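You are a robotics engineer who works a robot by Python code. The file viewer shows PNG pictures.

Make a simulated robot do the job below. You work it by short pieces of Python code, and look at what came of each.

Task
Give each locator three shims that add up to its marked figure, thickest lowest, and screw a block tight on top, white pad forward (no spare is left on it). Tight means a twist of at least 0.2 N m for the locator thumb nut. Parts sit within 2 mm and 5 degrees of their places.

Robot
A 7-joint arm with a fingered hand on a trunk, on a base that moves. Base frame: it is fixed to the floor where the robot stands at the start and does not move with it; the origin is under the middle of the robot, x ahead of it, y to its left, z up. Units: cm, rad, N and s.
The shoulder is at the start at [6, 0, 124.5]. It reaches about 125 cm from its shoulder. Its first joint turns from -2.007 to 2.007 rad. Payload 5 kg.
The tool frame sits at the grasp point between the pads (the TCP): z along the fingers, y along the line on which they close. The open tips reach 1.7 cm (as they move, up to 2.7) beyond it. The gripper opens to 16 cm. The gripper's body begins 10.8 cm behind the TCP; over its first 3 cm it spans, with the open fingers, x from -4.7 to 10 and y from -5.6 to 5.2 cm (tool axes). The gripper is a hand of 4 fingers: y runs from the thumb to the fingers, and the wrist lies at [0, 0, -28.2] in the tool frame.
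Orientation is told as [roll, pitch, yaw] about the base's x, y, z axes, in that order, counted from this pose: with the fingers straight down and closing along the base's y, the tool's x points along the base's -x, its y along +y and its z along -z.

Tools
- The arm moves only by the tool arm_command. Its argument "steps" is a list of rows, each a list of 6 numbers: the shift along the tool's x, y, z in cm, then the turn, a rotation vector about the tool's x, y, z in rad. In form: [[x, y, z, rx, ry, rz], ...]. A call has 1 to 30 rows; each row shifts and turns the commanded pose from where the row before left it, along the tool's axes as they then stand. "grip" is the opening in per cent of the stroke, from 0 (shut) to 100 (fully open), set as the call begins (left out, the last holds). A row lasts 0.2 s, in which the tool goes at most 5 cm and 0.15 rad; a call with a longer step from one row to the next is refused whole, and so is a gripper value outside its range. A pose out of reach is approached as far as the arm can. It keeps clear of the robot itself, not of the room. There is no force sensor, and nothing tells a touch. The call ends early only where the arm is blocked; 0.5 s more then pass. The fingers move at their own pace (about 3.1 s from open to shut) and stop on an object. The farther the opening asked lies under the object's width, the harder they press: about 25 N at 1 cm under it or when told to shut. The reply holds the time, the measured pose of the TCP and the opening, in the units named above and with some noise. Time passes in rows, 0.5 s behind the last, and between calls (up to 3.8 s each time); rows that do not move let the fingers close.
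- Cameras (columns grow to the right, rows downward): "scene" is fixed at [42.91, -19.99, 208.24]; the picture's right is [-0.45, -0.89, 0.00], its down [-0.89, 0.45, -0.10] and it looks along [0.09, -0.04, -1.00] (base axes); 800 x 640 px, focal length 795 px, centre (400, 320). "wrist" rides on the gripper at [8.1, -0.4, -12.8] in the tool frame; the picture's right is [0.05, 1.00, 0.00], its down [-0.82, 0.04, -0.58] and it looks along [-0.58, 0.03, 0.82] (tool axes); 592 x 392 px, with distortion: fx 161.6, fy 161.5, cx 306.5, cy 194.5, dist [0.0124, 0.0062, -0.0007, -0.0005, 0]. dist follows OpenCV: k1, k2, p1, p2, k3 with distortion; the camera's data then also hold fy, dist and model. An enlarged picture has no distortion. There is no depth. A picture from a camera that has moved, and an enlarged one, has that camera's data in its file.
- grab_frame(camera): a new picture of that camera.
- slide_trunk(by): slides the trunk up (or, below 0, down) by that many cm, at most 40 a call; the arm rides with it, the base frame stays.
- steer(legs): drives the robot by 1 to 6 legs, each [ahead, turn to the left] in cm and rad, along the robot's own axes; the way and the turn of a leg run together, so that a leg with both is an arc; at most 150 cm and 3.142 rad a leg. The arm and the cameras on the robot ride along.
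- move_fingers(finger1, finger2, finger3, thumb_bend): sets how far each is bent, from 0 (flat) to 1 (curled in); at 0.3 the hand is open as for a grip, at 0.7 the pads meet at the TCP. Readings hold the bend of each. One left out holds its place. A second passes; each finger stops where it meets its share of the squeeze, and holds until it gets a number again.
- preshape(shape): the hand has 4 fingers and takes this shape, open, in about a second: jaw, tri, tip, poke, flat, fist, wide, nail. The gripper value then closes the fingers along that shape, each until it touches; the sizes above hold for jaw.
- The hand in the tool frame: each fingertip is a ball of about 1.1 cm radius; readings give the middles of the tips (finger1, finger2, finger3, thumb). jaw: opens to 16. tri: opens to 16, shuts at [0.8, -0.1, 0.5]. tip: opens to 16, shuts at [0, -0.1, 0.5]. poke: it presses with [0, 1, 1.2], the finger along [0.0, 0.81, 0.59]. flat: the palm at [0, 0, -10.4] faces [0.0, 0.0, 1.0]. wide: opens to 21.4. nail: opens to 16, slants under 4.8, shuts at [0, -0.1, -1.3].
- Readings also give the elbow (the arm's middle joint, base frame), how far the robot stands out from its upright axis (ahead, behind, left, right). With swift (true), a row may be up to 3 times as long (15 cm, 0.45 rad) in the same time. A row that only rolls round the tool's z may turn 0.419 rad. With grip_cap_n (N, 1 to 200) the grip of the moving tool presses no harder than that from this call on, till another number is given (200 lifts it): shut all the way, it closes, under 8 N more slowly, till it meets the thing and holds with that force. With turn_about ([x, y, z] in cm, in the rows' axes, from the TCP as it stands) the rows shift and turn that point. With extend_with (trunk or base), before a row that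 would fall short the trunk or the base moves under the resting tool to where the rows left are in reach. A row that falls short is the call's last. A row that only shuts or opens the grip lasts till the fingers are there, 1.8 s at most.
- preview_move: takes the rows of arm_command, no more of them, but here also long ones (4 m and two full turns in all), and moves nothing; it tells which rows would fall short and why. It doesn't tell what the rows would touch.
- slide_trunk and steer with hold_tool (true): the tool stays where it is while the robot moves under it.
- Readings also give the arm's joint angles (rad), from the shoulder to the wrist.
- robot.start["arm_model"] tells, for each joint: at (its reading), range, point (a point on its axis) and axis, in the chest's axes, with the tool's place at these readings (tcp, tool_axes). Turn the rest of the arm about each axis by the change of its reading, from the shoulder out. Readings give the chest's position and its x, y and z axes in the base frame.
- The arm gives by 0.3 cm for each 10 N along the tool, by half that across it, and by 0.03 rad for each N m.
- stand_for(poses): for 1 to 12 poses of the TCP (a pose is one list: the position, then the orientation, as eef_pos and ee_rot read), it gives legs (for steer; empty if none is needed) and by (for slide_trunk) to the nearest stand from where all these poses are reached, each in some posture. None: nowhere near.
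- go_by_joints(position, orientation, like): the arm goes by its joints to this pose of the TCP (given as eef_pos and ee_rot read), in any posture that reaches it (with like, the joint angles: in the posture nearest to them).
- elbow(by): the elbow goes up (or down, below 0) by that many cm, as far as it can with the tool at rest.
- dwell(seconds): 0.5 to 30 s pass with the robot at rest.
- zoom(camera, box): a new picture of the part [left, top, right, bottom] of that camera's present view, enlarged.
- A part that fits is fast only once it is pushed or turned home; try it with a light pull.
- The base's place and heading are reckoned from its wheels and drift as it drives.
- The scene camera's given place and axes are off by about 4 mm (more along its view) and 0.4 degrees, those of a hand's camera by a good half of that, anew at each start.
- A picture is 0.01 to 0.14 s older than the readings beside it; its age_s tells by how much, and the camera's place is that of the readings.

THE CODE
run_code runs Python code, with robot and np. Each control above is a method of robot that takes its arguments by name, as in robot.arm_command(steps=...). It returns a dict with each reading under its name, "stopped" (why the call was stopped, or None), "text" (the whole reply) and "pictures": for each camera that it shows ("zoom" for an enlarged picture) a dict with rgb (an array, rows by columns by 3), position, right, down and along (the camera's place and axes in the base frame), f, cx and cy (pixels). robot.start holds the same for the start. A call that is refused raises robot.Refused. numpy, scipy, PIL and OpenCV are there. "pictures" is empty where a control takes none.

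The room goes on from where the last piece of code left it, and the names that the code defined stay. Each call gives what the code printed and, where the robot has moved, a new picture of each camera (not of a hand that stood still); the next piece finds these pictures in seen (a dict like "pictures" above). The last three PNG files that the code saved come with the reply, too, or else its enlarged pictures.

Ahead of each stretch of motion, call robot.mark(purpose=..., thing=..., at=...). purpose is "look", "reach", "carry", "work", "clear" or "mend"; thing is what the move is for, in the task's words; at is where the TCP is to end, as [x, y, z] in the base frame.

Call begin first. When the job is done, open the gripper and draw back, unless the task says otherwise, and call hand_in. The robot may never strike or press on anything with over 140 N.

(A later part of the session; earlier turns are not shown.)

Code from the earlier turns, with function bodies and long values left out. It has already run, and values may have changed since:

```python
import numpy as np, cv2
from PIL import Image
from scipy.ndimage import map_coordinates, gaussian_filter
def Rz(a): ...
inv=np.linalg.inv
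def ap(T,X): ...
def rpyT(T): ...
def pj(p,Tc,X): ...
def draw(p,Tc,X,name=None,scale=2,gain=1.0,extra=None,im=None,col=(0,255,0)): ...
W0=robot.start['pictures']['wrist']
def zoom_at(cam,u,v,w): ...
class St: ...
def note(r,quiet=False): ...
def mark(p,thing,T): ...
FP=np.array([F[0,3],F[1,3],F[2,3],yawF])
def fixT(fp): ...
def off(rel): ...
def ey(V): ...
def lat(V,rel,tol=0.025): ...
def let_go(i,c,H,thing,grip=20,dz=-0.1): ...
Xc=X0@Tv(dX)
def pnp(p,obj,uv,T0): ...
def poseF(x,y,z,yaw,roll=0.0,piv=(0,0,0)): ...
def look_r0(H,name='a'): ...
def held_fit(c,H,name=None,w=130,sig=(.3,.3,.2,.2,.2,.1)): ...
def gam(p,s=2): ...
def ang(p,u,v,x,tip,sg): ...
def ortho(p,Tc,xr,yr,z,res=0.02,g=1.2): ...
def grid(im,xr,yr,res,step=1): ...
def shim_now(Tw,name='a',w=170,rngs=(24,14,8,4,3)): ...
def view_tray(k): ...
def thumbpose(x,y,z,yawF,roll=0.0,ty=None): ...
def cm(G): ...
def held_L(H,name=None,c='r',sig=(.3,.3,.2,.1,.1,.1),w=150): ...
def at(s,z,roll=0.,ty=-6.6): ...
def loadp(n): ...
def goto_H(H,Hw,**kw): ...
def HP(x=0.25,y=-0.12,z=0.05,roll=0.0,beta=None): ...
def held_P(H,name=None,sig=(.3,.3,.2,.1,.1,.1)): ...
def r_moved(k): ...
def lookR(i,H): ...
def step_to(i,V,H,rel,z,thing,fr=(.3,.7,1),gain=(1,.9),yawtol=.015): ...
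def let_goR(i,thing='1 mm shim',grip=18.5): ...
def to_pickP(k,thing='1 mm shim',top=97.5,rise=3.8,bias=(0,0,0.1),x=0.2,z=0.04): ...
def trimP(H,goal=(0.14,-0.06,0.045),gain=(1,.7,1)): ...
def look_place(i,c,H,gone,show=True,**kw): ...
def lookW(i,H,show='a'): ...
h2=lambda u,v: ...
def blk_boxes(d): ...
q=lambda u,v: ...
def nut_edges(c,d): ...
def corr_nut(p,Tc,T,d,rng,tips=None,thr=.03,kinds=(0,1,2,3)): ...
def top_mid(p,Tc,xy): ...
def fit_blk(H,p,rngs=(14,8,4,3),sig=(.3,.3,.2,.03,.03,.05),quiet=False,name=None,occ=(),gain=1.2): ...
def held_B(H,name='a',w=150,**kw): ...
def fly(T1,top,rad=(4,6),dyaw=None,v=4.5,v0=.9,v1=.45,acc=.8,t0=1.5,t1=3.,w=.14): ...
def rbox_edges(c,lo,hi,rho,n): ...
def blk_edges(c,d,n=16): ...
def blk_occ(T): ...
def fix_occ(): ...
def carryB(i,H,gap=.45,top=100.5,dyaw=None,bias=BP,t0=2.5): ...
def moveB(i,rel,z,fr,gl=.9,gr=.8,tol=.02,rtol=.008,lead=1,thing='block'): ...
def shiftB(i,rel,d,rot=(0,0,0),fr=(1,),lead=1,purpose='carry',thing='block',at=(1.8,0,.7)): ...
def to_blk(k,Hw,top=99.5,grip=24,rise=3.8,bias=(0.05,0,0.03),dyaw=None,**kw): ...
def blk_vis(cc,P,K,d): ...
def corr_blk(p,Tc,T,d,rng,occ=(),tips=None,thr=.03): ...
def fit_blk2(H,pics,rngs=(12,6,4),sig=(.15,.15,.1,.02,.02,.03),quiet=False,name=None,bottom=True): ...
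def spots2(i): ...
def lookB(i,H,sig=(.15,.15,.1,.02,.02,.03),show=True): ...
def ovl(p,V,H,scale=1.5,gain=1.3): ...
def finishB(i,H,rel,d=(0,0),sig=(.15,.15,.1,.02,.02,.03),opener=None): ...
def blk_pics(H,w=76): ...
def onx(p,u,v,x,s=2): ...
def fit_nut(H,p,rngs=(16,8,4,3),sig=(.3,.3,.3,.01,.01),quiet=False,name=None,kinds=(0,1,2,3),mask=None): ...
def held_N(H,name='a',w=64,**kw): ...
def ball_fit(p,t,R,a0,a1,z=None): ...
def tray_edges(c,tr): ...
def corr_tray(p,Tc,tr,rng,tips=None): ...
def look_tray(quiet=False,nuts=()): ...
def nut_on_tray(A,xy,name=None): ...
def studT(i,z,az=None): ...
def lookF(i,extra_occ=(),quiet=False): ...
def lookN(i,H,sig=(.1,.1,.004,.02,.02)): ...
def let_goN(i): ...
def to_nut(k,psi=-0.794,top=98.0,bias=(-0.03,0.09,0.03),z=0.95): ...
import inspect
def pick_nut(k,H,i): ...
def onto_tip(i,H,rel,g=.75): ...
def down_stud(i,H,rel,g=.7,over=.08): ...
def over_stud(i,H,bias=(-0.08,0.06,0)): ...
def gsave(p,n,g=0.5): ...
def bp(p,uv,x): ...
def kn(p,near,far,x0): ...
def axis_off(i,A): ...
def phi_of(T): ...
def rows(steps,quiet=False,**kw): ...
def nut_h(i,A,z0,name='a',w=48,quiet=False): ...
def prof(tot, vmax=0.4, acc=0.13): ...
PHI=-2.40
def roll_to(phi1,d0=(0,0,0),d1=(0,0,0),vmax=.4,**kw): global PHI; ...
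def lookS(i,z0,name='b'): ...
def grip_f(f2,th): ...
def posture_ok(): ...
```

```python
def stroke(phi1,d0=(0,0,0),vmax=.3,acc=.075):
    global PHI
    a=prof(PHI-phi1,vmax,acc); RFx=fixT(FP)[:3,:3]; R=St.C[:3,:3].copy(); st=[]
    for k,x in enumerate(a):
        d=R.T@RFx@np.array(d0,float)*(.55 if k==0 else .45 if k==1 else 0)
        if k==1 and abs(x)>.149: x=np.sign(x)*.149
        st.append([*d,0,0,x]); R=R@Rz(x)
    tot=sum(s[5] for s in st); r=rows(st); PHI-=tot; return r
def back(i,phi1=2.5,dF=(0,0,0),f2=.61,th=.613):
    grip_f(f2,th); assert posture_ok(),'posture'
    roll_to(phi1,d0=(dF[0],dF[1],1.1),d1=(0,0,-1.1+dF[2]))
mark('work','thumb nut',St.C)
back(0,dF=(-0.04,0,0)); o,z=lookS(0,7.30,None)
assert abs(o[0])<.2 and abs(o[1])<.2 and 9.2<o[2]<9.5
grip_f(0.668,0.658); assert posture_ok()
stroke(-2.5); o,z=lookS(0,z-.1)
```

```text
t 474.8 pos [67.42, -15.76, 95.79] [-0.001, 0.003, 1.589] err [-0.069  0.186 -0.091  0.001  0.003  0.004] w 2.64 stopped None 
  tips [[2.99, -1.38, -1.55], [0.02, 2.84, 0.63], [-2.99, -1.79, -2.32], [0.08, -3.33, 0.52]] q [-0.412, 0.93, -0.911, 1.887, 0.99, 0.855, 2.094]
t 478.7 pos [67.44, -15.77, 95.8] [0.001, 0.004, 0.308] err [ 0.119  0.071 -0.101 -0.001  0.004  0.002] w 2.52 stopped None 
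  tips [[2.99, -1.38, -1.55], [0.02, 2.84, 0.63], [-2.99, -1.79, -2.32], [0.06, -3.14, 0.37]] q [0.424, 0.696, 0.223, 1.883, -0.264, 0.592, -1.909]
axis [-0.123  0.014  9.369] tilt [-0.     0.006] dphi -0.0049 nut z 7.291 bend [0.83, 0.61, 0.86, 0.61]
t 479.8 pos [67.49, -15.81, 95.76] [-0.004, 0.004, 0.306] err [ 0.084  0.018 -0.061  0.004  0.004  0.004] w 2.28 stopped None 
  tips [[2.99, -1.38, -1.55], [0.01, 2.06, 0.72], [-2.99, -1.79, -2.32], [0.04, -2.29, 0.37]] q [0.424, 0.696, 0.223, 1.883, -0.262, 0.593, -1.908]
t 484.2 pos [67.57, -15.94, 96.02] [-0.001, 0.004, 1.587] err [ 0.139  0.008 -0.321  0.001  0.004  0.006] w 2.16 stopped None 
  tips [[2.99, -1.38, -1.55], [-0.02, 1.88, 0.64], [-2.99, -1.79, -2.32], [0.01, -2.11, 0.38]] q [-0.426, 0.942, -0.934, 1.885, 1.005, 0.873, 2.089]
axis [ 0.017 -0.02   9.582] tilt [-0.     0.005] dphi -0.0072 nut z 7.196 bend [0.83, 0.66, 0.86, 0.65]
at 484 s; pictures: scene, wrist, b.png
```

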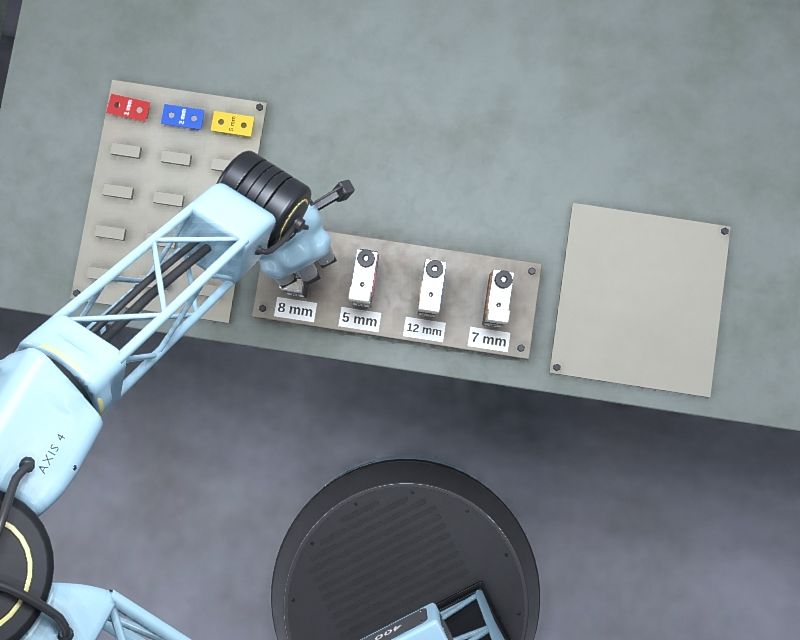

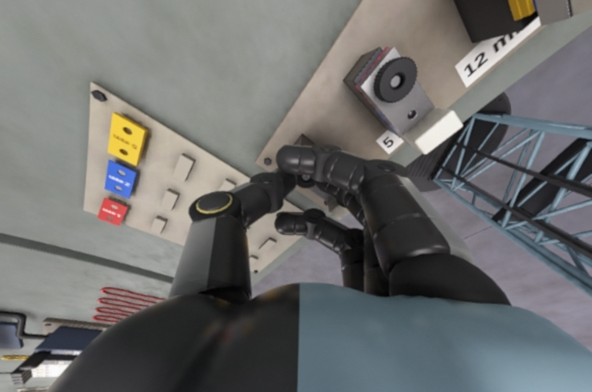

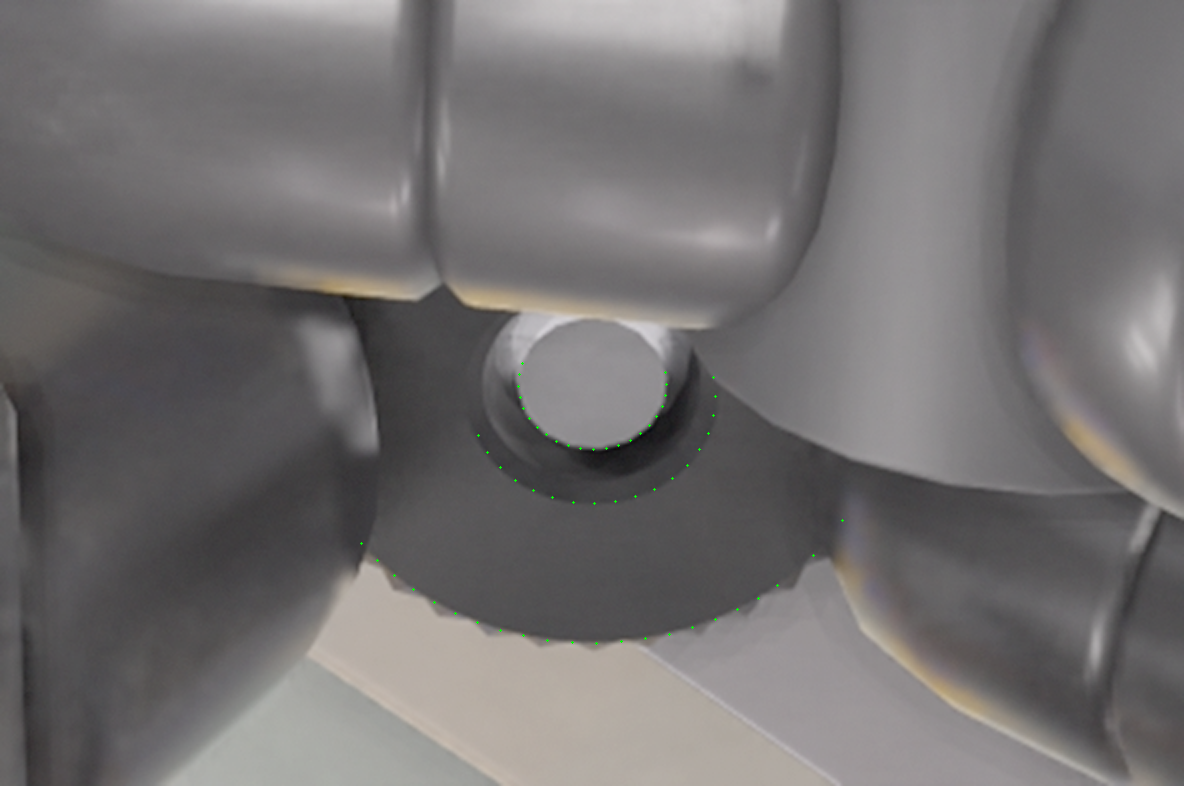

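```python
mark('work','thumb nut',St.C)
back(0,dF=(0.03,0,-0.08)); o,z=lookS(0,z,None)
assert abs(o[0])<.2 and abs(o[1])<.2 and 9.15<o[2]<9.45
grip_f(0.672,0.663); assert posture_ok()
stroke(-2.5,d0=(0,0,-0.03)); o,z=lookS(0,z-.1)
```

```text
t 485.0 pos [67.52, -15.83, 95.87] [-0.002, 0.004, 1.591] err [ 0.028  0.056 -0.171  0.002  0.004  0.002] w 2.55 stopped None 
  tips [[2.99, -1.38, -1.55], [-0.09, 2.9, 0.6], [-2.99, -1.79, -2.32], [-0.01, -3.1, 0.38]] q [-0.424, 0.942, -0.93, 1.885, 1.005, 0.871, 2.084]
t 488.9 pos [67.45, -15.79, 95.83] [-0.006, 0.001, 0.305] err [ 0.134  0.073 -0.211  0.006  0.001  0.005] w 2.51 stopped None 
  tips [[2.99, -1.38, -1.55], [-0.09, 2.9, 0.6], [-2.99, -1.79, -2.32], [-0.01, -3.1, 0.38]] q [0.415, 0.698, 0.215, 1.885, -0.26, 0.585, -1.909]
axis [-0.036  0.037  9.327] tilt [-0.006  0.003] dphi -0.0064 nut z 7.193 bend [0.83, 0.61, 0.86, 0.61]
t 490.2 pos [67.58, -15.85, 95.76] [-0.007, 0.002, 0.305] err [ 0.028 -0.024 -0.141  0.007  0.002  0.005] w 2.25 stopped None 
  tips [[2.99, -1.38, -1.55], [-0.01, 2.21, 0.79], [-2.99, -1.79, -2.32], [0.01, -2.11, 0.47]] q [0.415, 0.696, 0.213, 1.885, -0.26, 0.585, -1.909]
t 494.6 pos [67.66, -15.86, 95.92] [-0.004, -0.002, 1.588] err [ 0.043 -0.059 -0.331  0.004 -0.002  0.005] w 2.07 stopped None 
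  tips [[2.99, -1.38, -1.55], [-0.1, 2.02, 0.63], [-2.99, -1.79, -2.32], [0.01, -1.66, 0.32]] q [-0.428, 0.946, -0.942, 1.883, 1.018, 0.885, 2.079]
axis [0.048 0.01  9.565] tilt [-0.004 -0.002] dphi -0.0052 nut z 7.101 bend [0.83, 0.65, 0.86, 0.66]
at 495 s; pictures: scene, wrist, b.png
```

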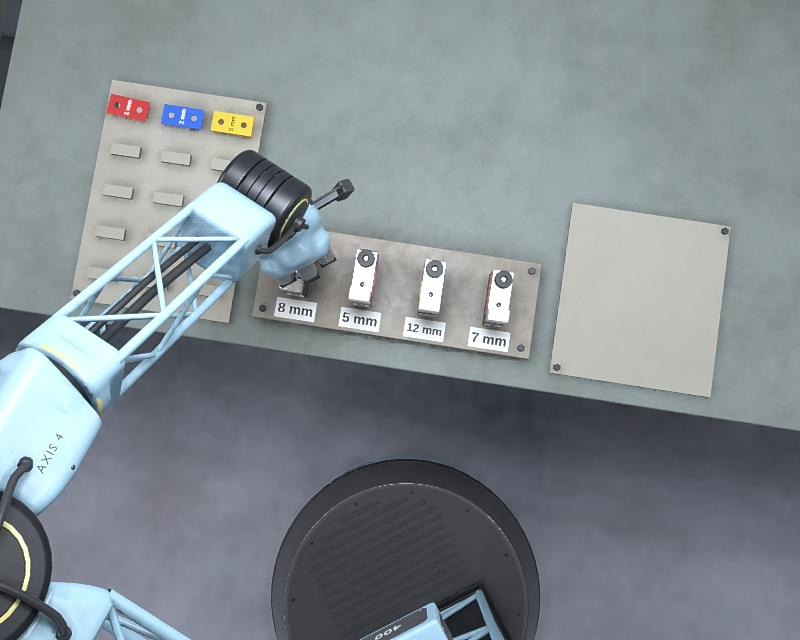

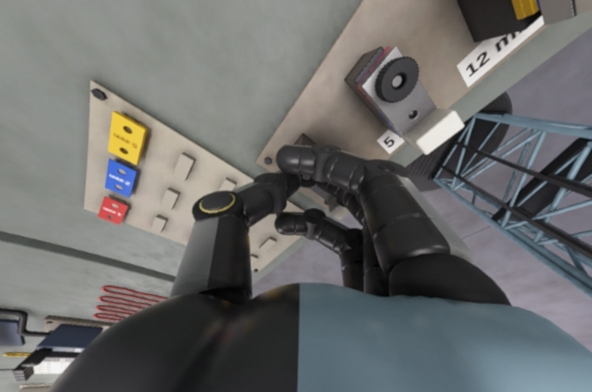

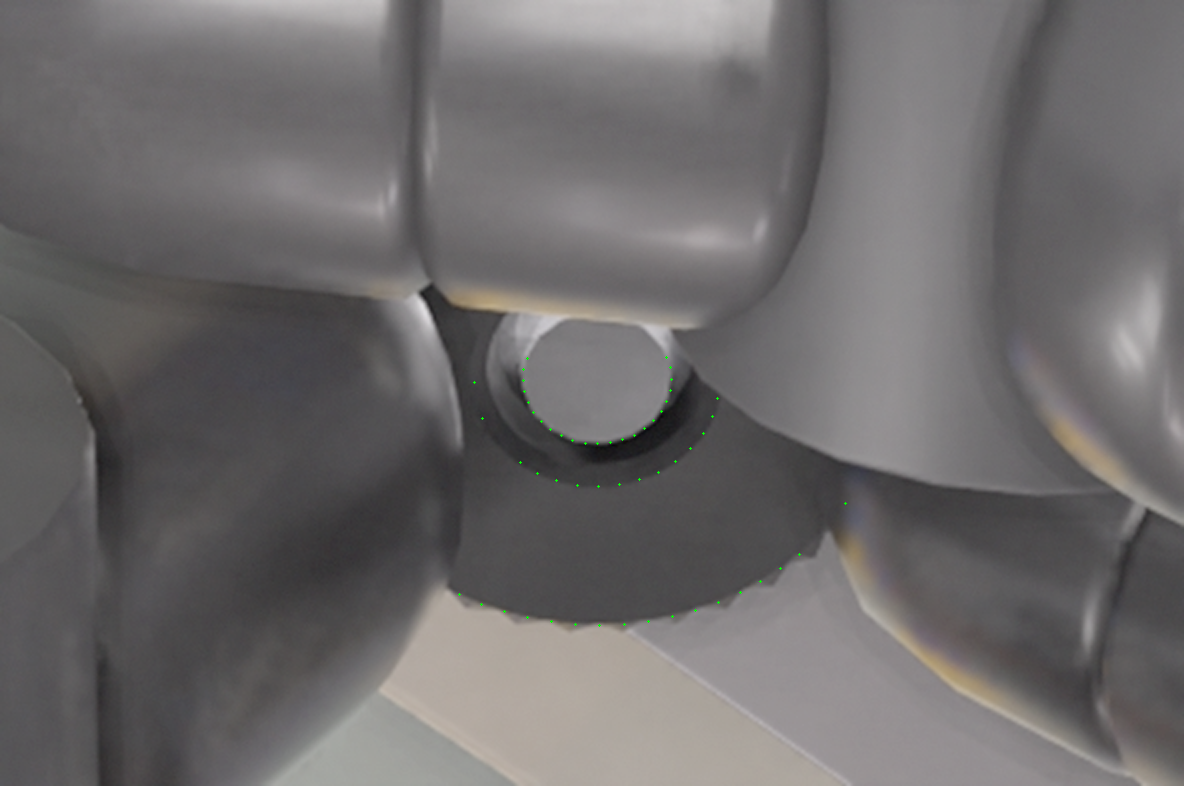

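```python
mark('work','thumb nut',St.C)
back(0,dF=(0.0,0,-0.05)); o,z=lookS(0,z,None)
assert abs(o[0])<.2 and abs(o[1])<.2 and 9.1<o[2]<9.45
grip_f(0.675,0.661); assert posture_ok()
stroke(-2.5,d0=(0,0,-0.05)); o,z=lookS(0,z-.09)
```

```text
t 495.5 pos [67.48, -15.85, 95.81] [-0.001, -0.003, 1.588] err [ 0.029  0.12  -0.221  0.001 -0.003  0.005] w 2.5 stopped None 
  tips [[2.99, -1.38, -1.55], [0.01, 2.86, 0.67], [-2.99, -1.79, -2.32], [-0.02, -3.09, 0.4]] q [-0.426, 0.948, -0.941, 1.885, 1.018, 0.885, 2.075]
t 499.3 pos [67.55, -15.8, 95.71] [0.002, 0.001, 0.312] err [ 0.042  0.033 -0.171 -0.002  0.001 -0.002] w 2.48 stopped None 
  tips [[2.99, -1.38, -1.55], [-0.02, 2.75, 0.51], [-2.99, -1.79, -2.32], [-0.03, -2.96, 0.43]] q [0.408, 0.7, 0.201, 1.885, -0.234, 0.581, -1.941]
axis [-0.033 -0.021  9.138] tilt [0.001 0.002] dphi 0.0008 nut z 7.097 bend [0.83, 0.61, 0.86, 0.61]
t 500.5 pos [67.55, -15.94, 95.61] [0.0, -0.002, 0.31] err [ 0.084 -0.1   -0.071 -0.    -0.002  0.   ] w 2.21 stopped None 
  tips [[2.99, -1.38, -1.55], [0.06, 2.12, 0.82], [-2.99, -1.79, -2.32], [-0.01, -2.09, 0.46]] q [0.408, 0.698, 0.201, 1.885, -0.234, 0.579, -1.939]
t 504.9 pos [67.57, -15.9, 95.7] [-0.007, -0.001, 1.589] err [ 0.081  0.032 -0.211  0.007 -0.001  0.004] w 2.08 stopped None 
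  tips [[2.99, -1.38, -1.55], [-0.06, 2.21, 0.79], [-2.99, -1.79, -2.32], [0.1, -1.76, 0.33]] q [-0.436, 0.958, -0.953, 1.887, 1.04, 0.887, 2.065]
axis [0.119 0.049 9.298] tilt [-0.008 -0.001] dphi -0.0056 nut z 7.000 bend [0.83, 0.64, 0.86, 0.66]
at 505 s; pictures: scene, wrist, b.png
```

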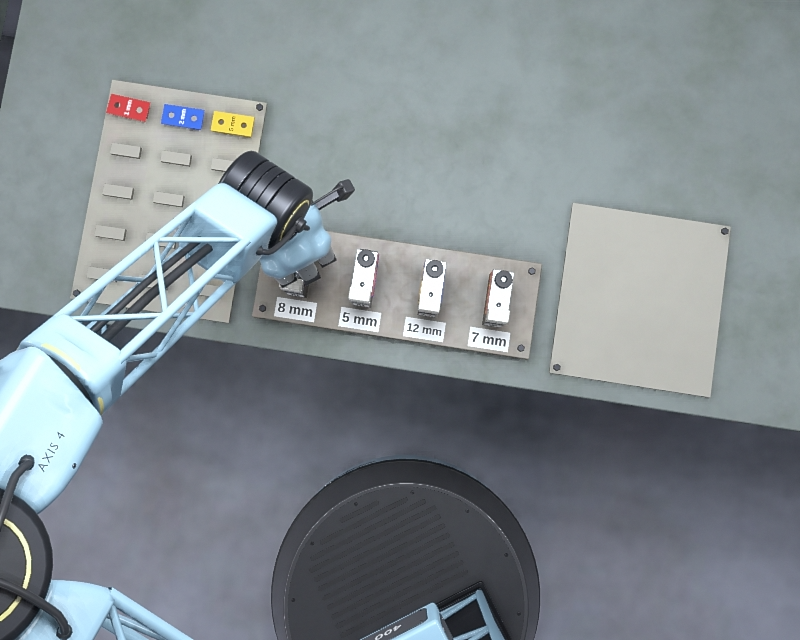

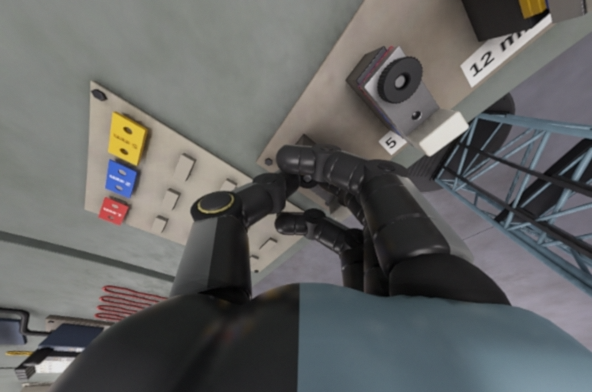

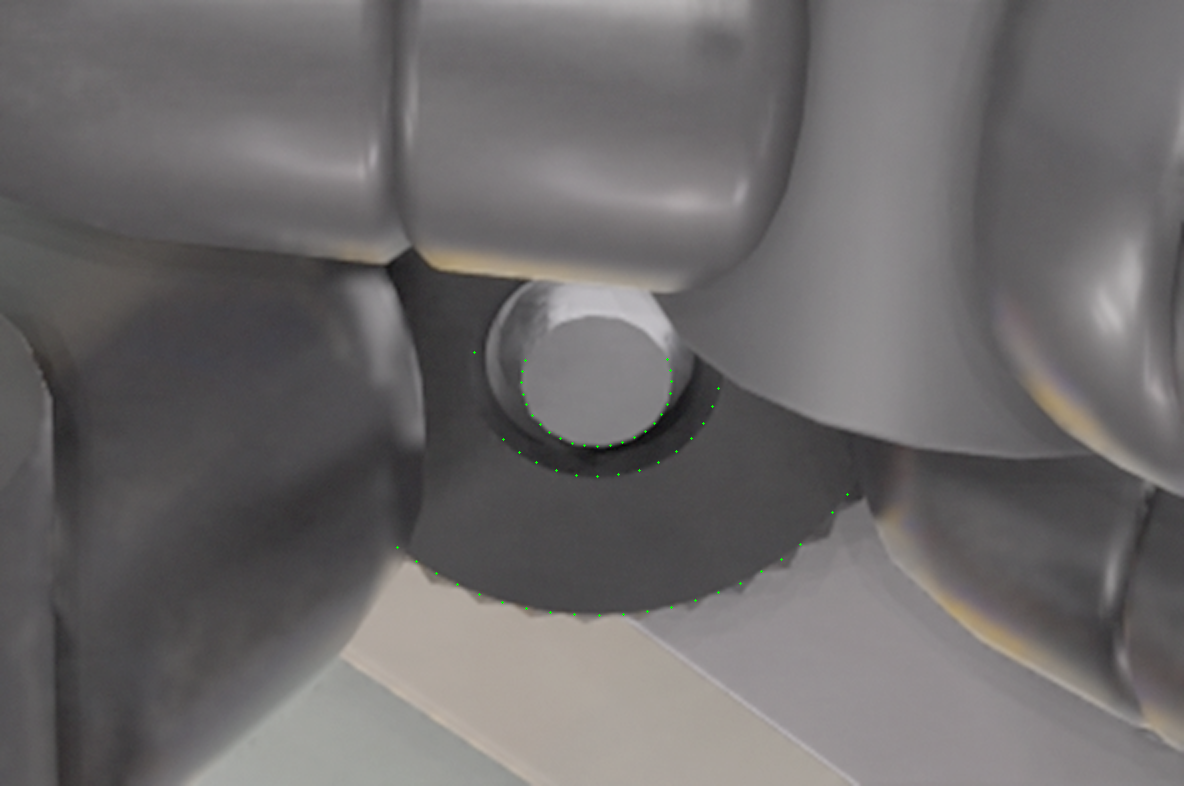

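```python
def knurl(i,A,z,p=None,Ns=(40,),r_=1.255,dz=.13,half=36,name=None):
    p=p or St.pn; T=inv(A)@studT(i,0); cam=ap(inv(T),Xc[:3,3]); a0=np.arctan2(-cam[1],-cam[0])
    ax=getattr(St,'ax',np.zeros(2))
    a=a0+np.radians(np.linspace(-half,half,360)); P=np.c_[ax[0]+r_*np.cos(a),ax[1]+r_*np.sin(a),np.full(len(a),z+1.2-dz)]
    uv=pj(p,Xc,ap(T,P)); g=gaussian_filter(p['rgb'].astype(float).mean(2),.7); I=map_coordinates(g,[uv[:,1],uv[:,0]],order=1)
    I=np.log(I+5); I=I-gaussian_filter(I,30); w=np.hanning(len(a)); out=[]
    for N in Ns:
        c=(-I*w*np.exp(1j*N*a)).sum()/w.sum(); out.append((N,round(abs(c),3),round(np.degrees(np.angle(c))/N%(360/N),2)))
    if name: draw(p,Xc,ap(T,P[::6]),name,2,1.0)
    return out
src=inspect.getsource(nut_h).replace("    return x[2]","    St.ax=x[:2].copy(); return x[2]"); exec(src)
V=lookF(0,quiet=True); z=nut_h(0,V['A'],7.0,None)
print(knurl(0,V['A'],z,Ns=range(32,48),name='a'))
```

```text
nut bottom z 6.999 axis [-0.019  0.002] n [22, 16, 22] med 0.25
[(32, np.float64(0.045), np.float64(3.86)), (33, np.float64(0.054), np.float64(7.7)), (34, np.float64(0.06), np.float64(0.71)), (35, np.float64(0.064), np.float64(4.41)), (36, np.float64(0.065), np.float64(7.91)), (37, np.float64(0.063), np.float64(1.49)), (38, np.float64(0.058), np.float64(4.89)), (39, np.float64(0.05), np.float64(8.12)), (40, np.float64(0.042), np.float64(2.2)), (41, np.float64(0.034), np.float64(5.36)), (42, np.float64(0.025), np.float64(8.38)), (43, np.float64(0.018), np.float64(2.89)), (44, np.float64(0.013), np.float64(5.85)), (45, np.float64(0.009), np.float64(0.67)), (46, np.float64(0.007), np.float64(3.5)), (47, np.float64(0.006), np.float64(6.16))]
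at 505 s; pictures: a.png
```

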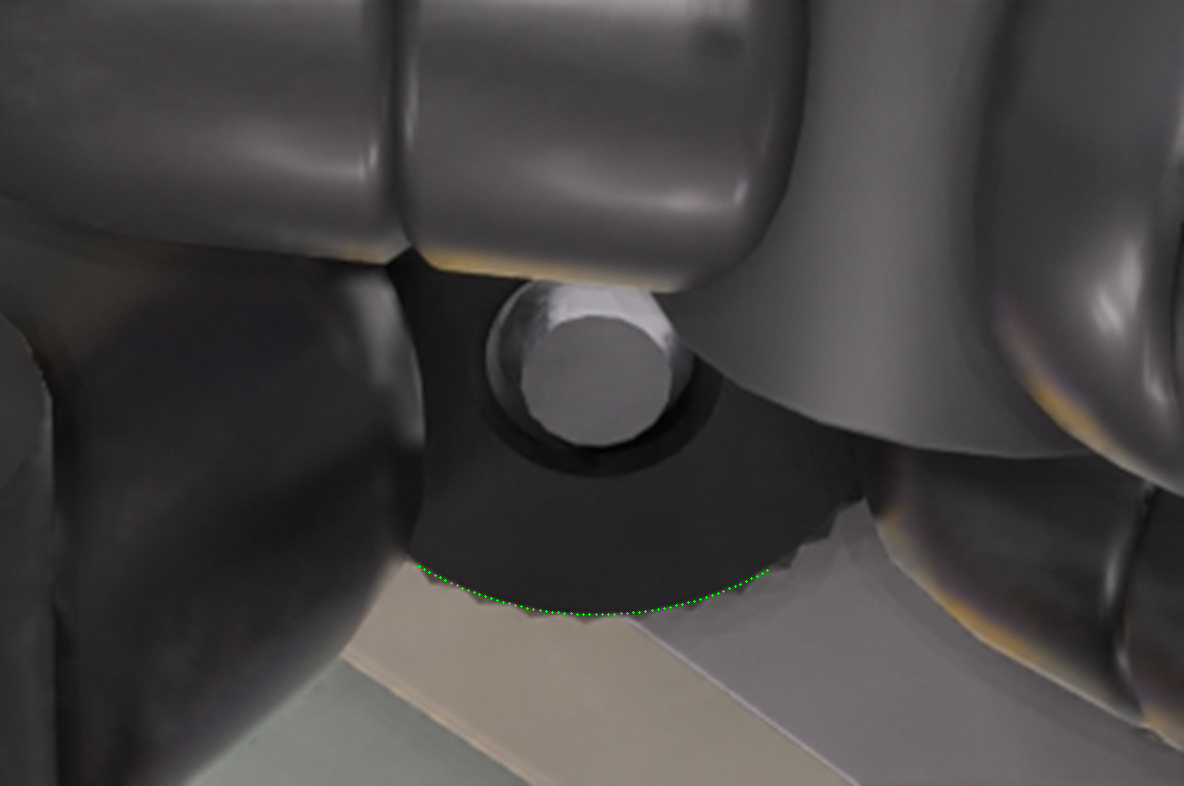

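```python
def lookK(i,z0,name='b'):
    V=lookF(i,quiet=True); o=axis_off(i,V['A']); z=nut_h(i,V['A'],z0,name,quiet=True); k=knurl(i,V['A'],z,Ns=(36,),r_=1.275)[0]
    ph=phi_of(V['A']); dph=(ph-PHI+np.pi)%(2*np.pi)-np.pi; dr=(phi_of(St.T)-PHI+np.pi)%(2*np.pi)-np.pi
    print('axis',o.round(3),'tilt',np.round(rpyT(V['A'])[:2],3),'PHI %.3f dphi vis %.4f read %.4f'%(PHI,dph,dr),'nut z %.3f'%z,'knurl amp %.3f fixture %.2f hand %.2f'%(k[1],k[2],(k[2]-np.degrees(PHI+dph))%10),'bend',St.r['bend']); return o,z
o,z=lookK(0,7.0,None)
mark('work','thumb nut',St.C)
grip_f(.61,.613); assert posture_ok()
roll_to(-1.15,d0=(0,0,.2),d1=(0,0,-.36)); o,z=lookK(0,7.0)
```

```text
axis [0.119 0.049 9.298] tilt [-0.008 -0.001] PHI -2.500 dphi vis -0.0055 read -0.0043 nut z 7.000 knurl amp 0.092 fixture 7.75 hand 1.31 bend [0.83, 0.64, 0.86, 0.66]
t 505.7 pos [67.53, -15.72, 95.65] [-0.004, -0.001, 1.592] err [-0.1    0.068 -0.161  0.004 -0.001  0.001] w 2.49 stopped None 
  tips [[2.99, -1.38, -1.55], [-0.04, 2.89, 0.46], [-2.99, -1.79, -2.32], [0.0, -3.15, 0.3]] q [-0.436, 0.96, -0.953, 1.887, 1.038, 0.888, 2.059]
t 507.5 pos [67.56, -15.88, 95.45] [0.002, 0.003, 2.944] err [-0.027  0.068 -0.121 -0.002  0.003 -0.001] w 2.5 stopped None 
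  tips [[2.99, -1.38, -1.55], [-0.01, 2.91, 0.71], [-2.99, -1.79, -2.32], [0.03, -3.05, 0.43]] q [-0.267, 0.822, -0.689, 1.885, 0.778, 0.723, 0.89]
axis [-0.02   0.034  8.999] tilt [0.003 0.002] PHI -1.150 dphi vis 0.0003 read 0.0007 nut z 6.994 knurl amp 0.057 fixture 3.03 hand 8.90 bend [0.83, 0.61, 0.86, 0.6]
at 508 s; pictures: scene, wrist, b.png
```

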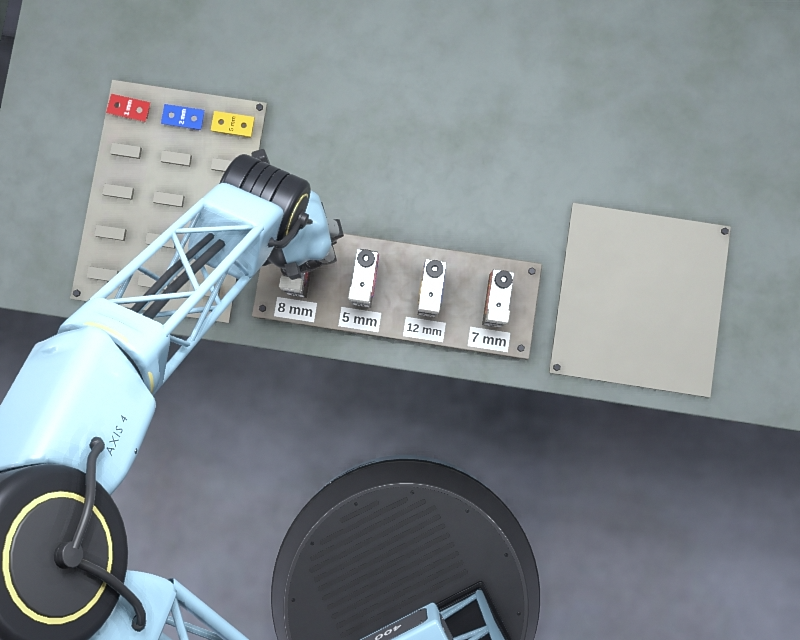

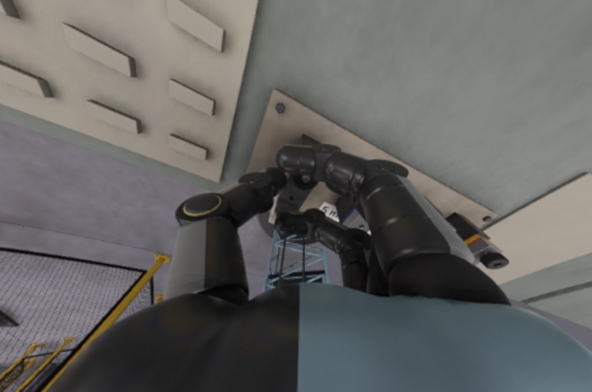

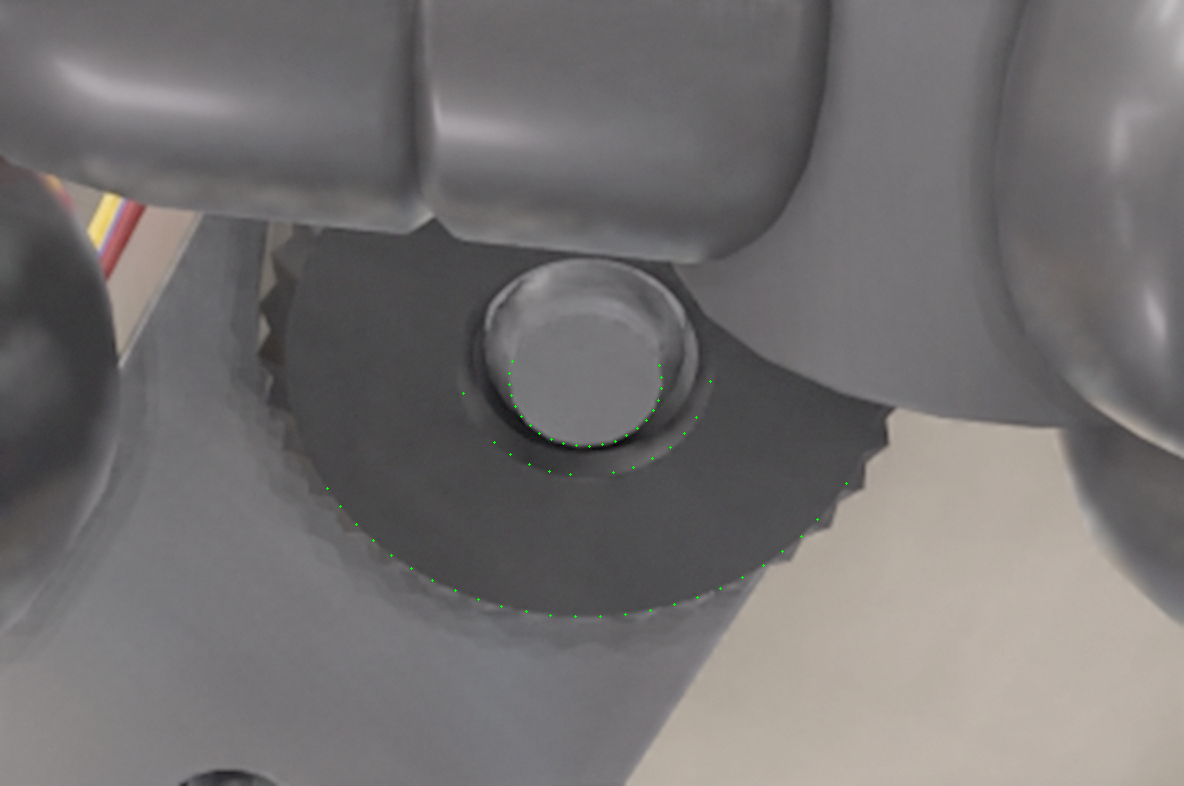

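```python
def knurl(i,A,z,p=None,Ns=(36,),r_=1.275,dz=.13,half=52,name=None):
    p=p or St.pn; T=inv(A)@studT(i,0); cam=ap(inv(T),Xc[:3,3]); a0=np.arctan2(-cam[1],-cam[0]); ax=St.ax
    a=a0+np.radians(np.linspace(-half,half,520)); g=gaussian_filter(p['rgb'].astype(float).mean(2),.7)
    def S(r):
        P=np.c_[ax[0]+r*np.cos(a),ax[1]+r*np.sin(a),np.full(len(a),z+1.2-dz)]; uv=pj(p,Xc,ap(T,P)); return np.log(map_coordinates(g,[uv[:,1],uv[:,0]],order=1)+5)
    I=S(r_); B=S(r_+.06); D=I-B; sgn=np.tanh(gaussian_filter(D,35)/.03); D=(I-gaussian_filter(I,35))*sgn; w=np.hanning(len(a))**.5
    out=[]
    for N in Ns:
        c=(D*w*np.exp(1j*N*a)).sum()/w.sum(); out.append((N,round(abs(c),3),round(np.degrees(np.angle(c))/N%(360/N),2)))
    return out
o,z=lookK(0,7.0,None)
mark('work','thumb nut',St.C)
grip_f(.70,.69); print(posture_ok()); o,z=lookK(0,7.0)
```

```text
axis [-0.02   0.033  8.997] tilt [0.003 0.002] PHI -1.150 dphi vis 0.0003 read 0.0007 nut z 6.995 knurl amp 0.006 fixture 5.34 hand 1.21 bend [0.83, 0.61, 0.86, 0.6]
t 508.8 pos [67.66, -15.38, 95.76] [-0.002, 0.002, 2.944] err [-0.027 -0.442 -0.431  0.002  0.002 -0.001] w 2.27 stopped None 
  tips [[2.99, -1.38, -1.55], [0.03, 2.66, 1.05], [-2.99, -1.79, -2.32], [0.0, -1.7, 0.63]] q [-0.271, 0.819, -0.689, 1.885, 0.778, 0.726, 0.894]
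True
axis [-0.247  0.441  9.162] tilt [-0.002  0.003] PHI -1.150 dphi vis -0.0000 read 0.0007 nut z 6.989 knurl amp 0.019 fixture 7.86 hand 3.75 bend [0.83, 0.61, 0.86, 0.7]
at 509 s; pictures: scene, wrist, b.png
```

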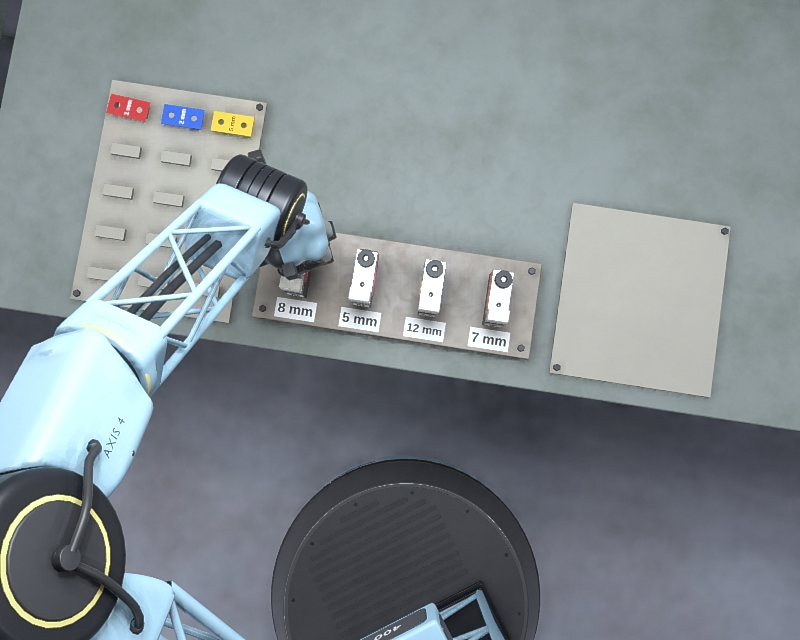

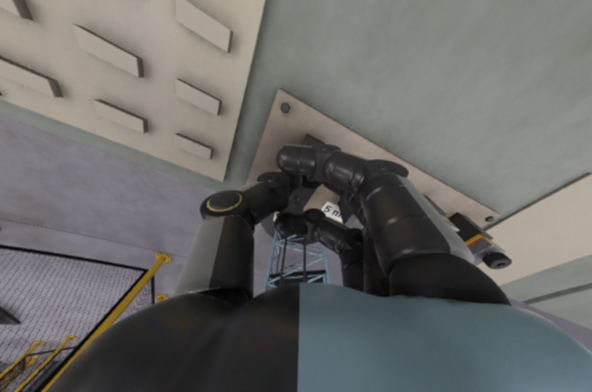

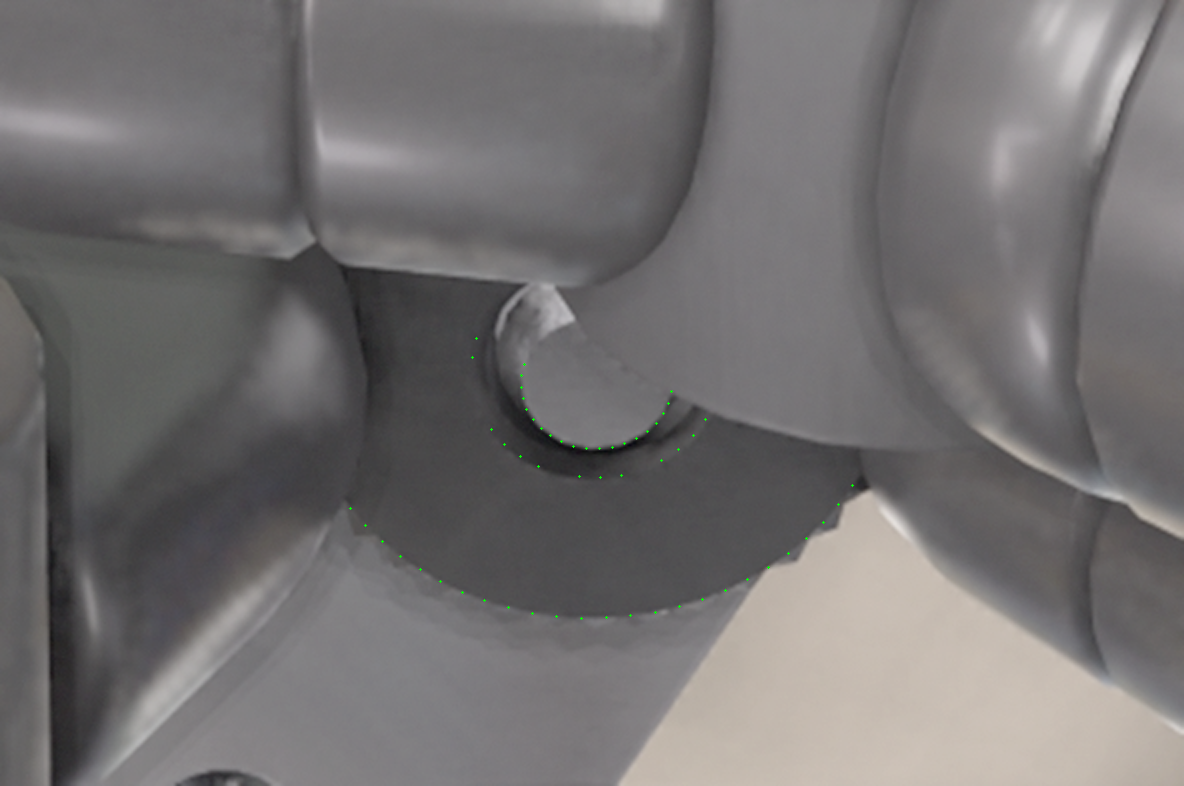

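```python
def twist(tot,n):
    global PHI
    w=np.r_[.5,np.ones(n-2),.5]; a=w*tot/w.sum(); r=rows([[0,0,0,0,0,x] for x in a]); PHI-=tot; return r
p_prev=St.pn
mark('work','thumb nut',St.C)
twist(np.radians(25),6); o,z=lookK(0,6.99)
```

```text
t 510.4 pos [67.8, -15.63, 95.57] [-0.004, 0.005, 2.515] err [ 0.05  -0.271 -0.241  0.004  0.005 -0.008] w 2.18 stopped None 
  tips [[2.99, -1.38, -1.55], [-0.03, 2.54, 1.14], [-2.99, -1.79, -2.32], [-0.05, -1.62, 0.47]] q [-0.335, 0.864, -0.785, 1.883, 0.88, 0.78, 1.251]
axis [-0.003  0.496  9.151] tilt [-0.006  0.003] PHI -1.586 dphi vis 0.0044 read 0.0080 nut z 6.982 knurl amp 0.025 fixture 1.18 hand 1.82 bend [0.83, 0.61, 0.86, 0.69]
at 510 s; pictures: scene, wrist, b.png
```

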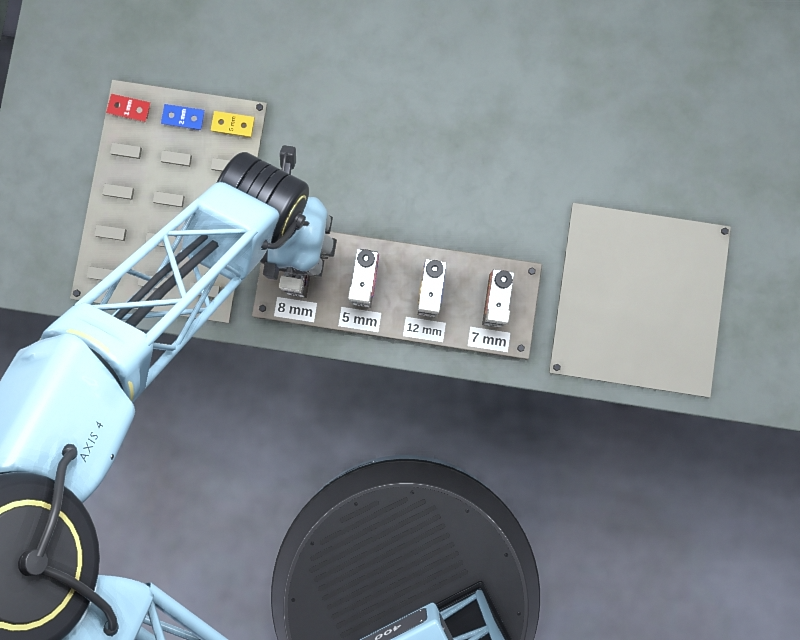

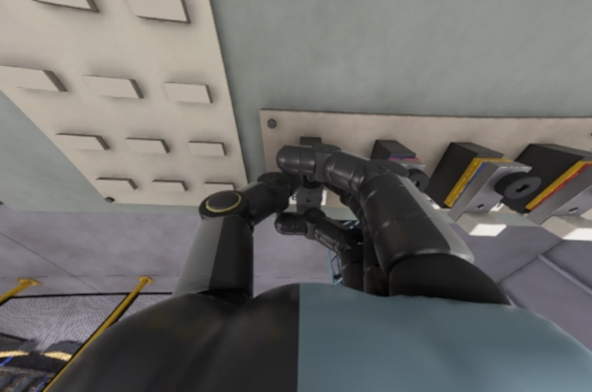

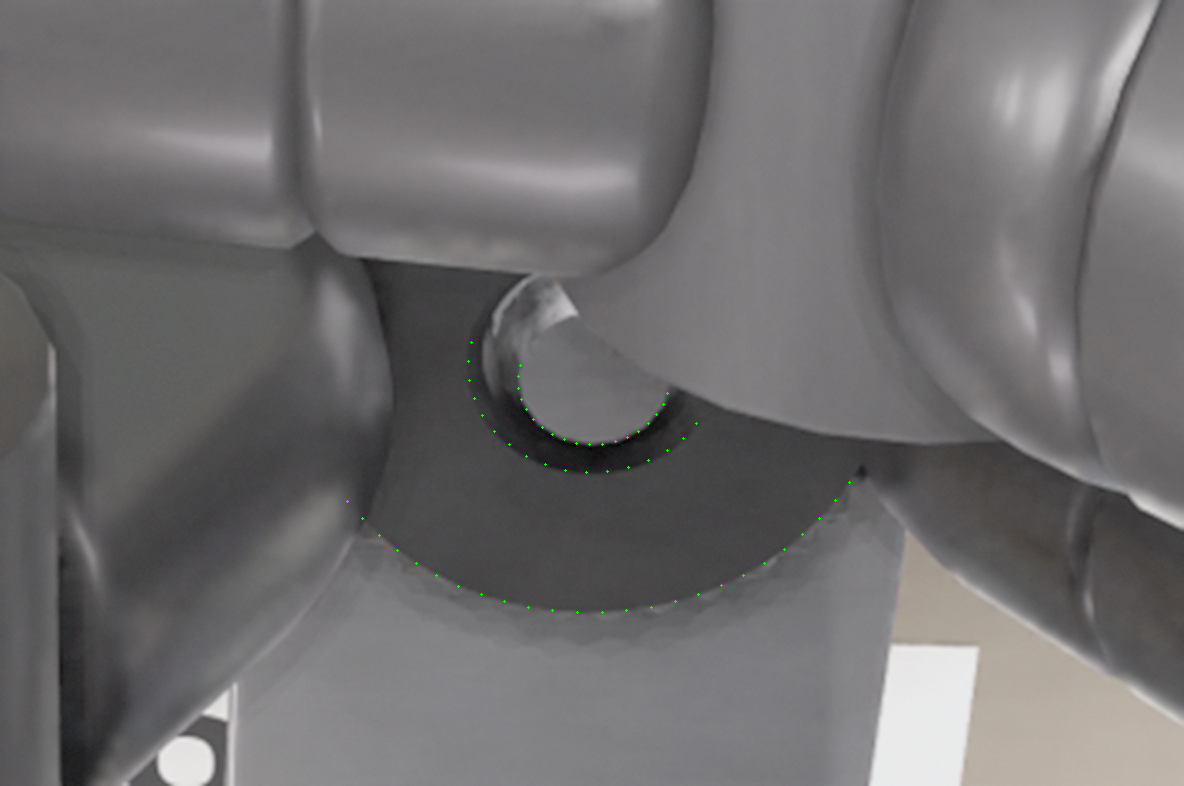

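```python
STR=[]
def strip(i,A,z,ax,n=3,half=60):
    T=inv(A)@studT(i,0); cam=ap(inv(T),Xc[:3,3]); a0=np.arctan2(-cam[1],-cam[0]); a0=np.radians(round(np.degrees(a0)/10)*10)
    c=pj(W0,Xc,ap(T,[0,0,8.4]))[0]; a=a0+np.radians(np.linspace(-half,half,1200)); r=np.linspace(1.16,1.42,78); Aa,Rr=np.meshgrid(a,r)
    P=np.stack([ax[0]+Rr*np.cos(Aa),ax[1]+Rr*np.sin(Aa),np.full(Aa.shape,z+1.07)],-1).reshape(-1,3); acc=0
    for k in range(n):
        p=zoom_at('wrist',c[0],c[1],48); uv=pj(p,Xc,ap(T,P)); acc=acc+map_coordinates(p['rgb'].astype(float).mean(2),[uv[:,1],uv[:,0]],order=1)
    I=np.log(acc.reshape(Aa.shape)/n+5); return I,np.degrees(a0)
def show_strips(L,name='a'):
    ims=[]
    for I,a0 in L:
        D=I-gaussian_filter(I,(0,60)); im=np.clip(128+D*900,0,255).astype(np.uint8); J=np.clip((I-I.min())/(I.max()-I.min())*255,0,255).astype(np.uint8)
        im=np.stack([np.vstack([J,im])]*3,-1); im[:6,::100]=(255,0,0); im[-6:,::100]=(255,0,0); im=np.ascontiguousarray(im); cv2.putText(im,'%d'%a0,(590,30),0,.6,(255,255,0),2); ims.append(im)
    Image.fromarray(np.vstack(ims)).save(name+'.png')
V=lookF(0,quiet=True); z=nut_h(0,V['A'],6.99,None); STR.append(strip(0,V['A'],z,St.ax)); show_strips(STR)
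```

```text
nut bottom z 6.983 axis [ 0.001 -0.009] n [20, 19, 23] med 0.29
at 510 s; pictures: a.png
```

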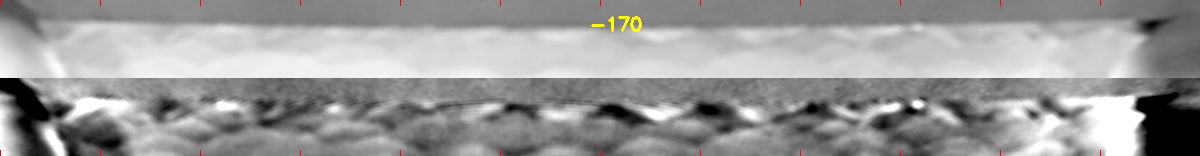

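```python
def lookR_(i,name='b'):
    V=lookF(i,quiet=True); o=axis_off(i,V['A']); z=nut_h(i,V['A'],6.985,name,quiet=True); k=knurl(i,V['A'],z)[0]
    ph=phi_of(V['A']); dph=(ph-PHI+np.pi)%(2*np.pi)-np.pi; dr=(phi_of(St.T)-PHI+np.pi)%(2*np.pi)-np.pi
    print('axis',o.round(3),'PHI %.3f dphi vis %.4f read %.4f'%(PHI,dph,dr),'nut z %.3f'%z,'knurl amp %.3f fixture %.2f'%(k[1],k[2]))
    STR.append(strip(i,V['A'],z,St.ax)); show_strips(STR[-5:]); return o,z
mark('work','thumb nut',St.C)
twist(np.radians(15),5); o,z=lookR_(0)
```

```text
t 511.9 pos [67.93, -15.61, 95.73] [-0.006, 0.006, 2.244] err [ 0.043 -0.388 -0.401  0.006  0.006  0.001] w 2.18 stopped None 
  tips [[2.99, -1.38, -1.55], [-0.03, 2.54, 1.14], [-2.99, -1.79, -2.32], [-0.07, -1.49, 0.4]] q [-0.367, 0.888, -0.836, 1.883, 0.927, 0.806, 1.489]
axis [0.113 0.46  9.206] PHI -1.848 dphi vis -0.0020 read -0.0012 nut z 6.983 knurl amp 0.019 fixture 1.49
at 512 s; pictures: scene, wrist, b.png, a.png
```

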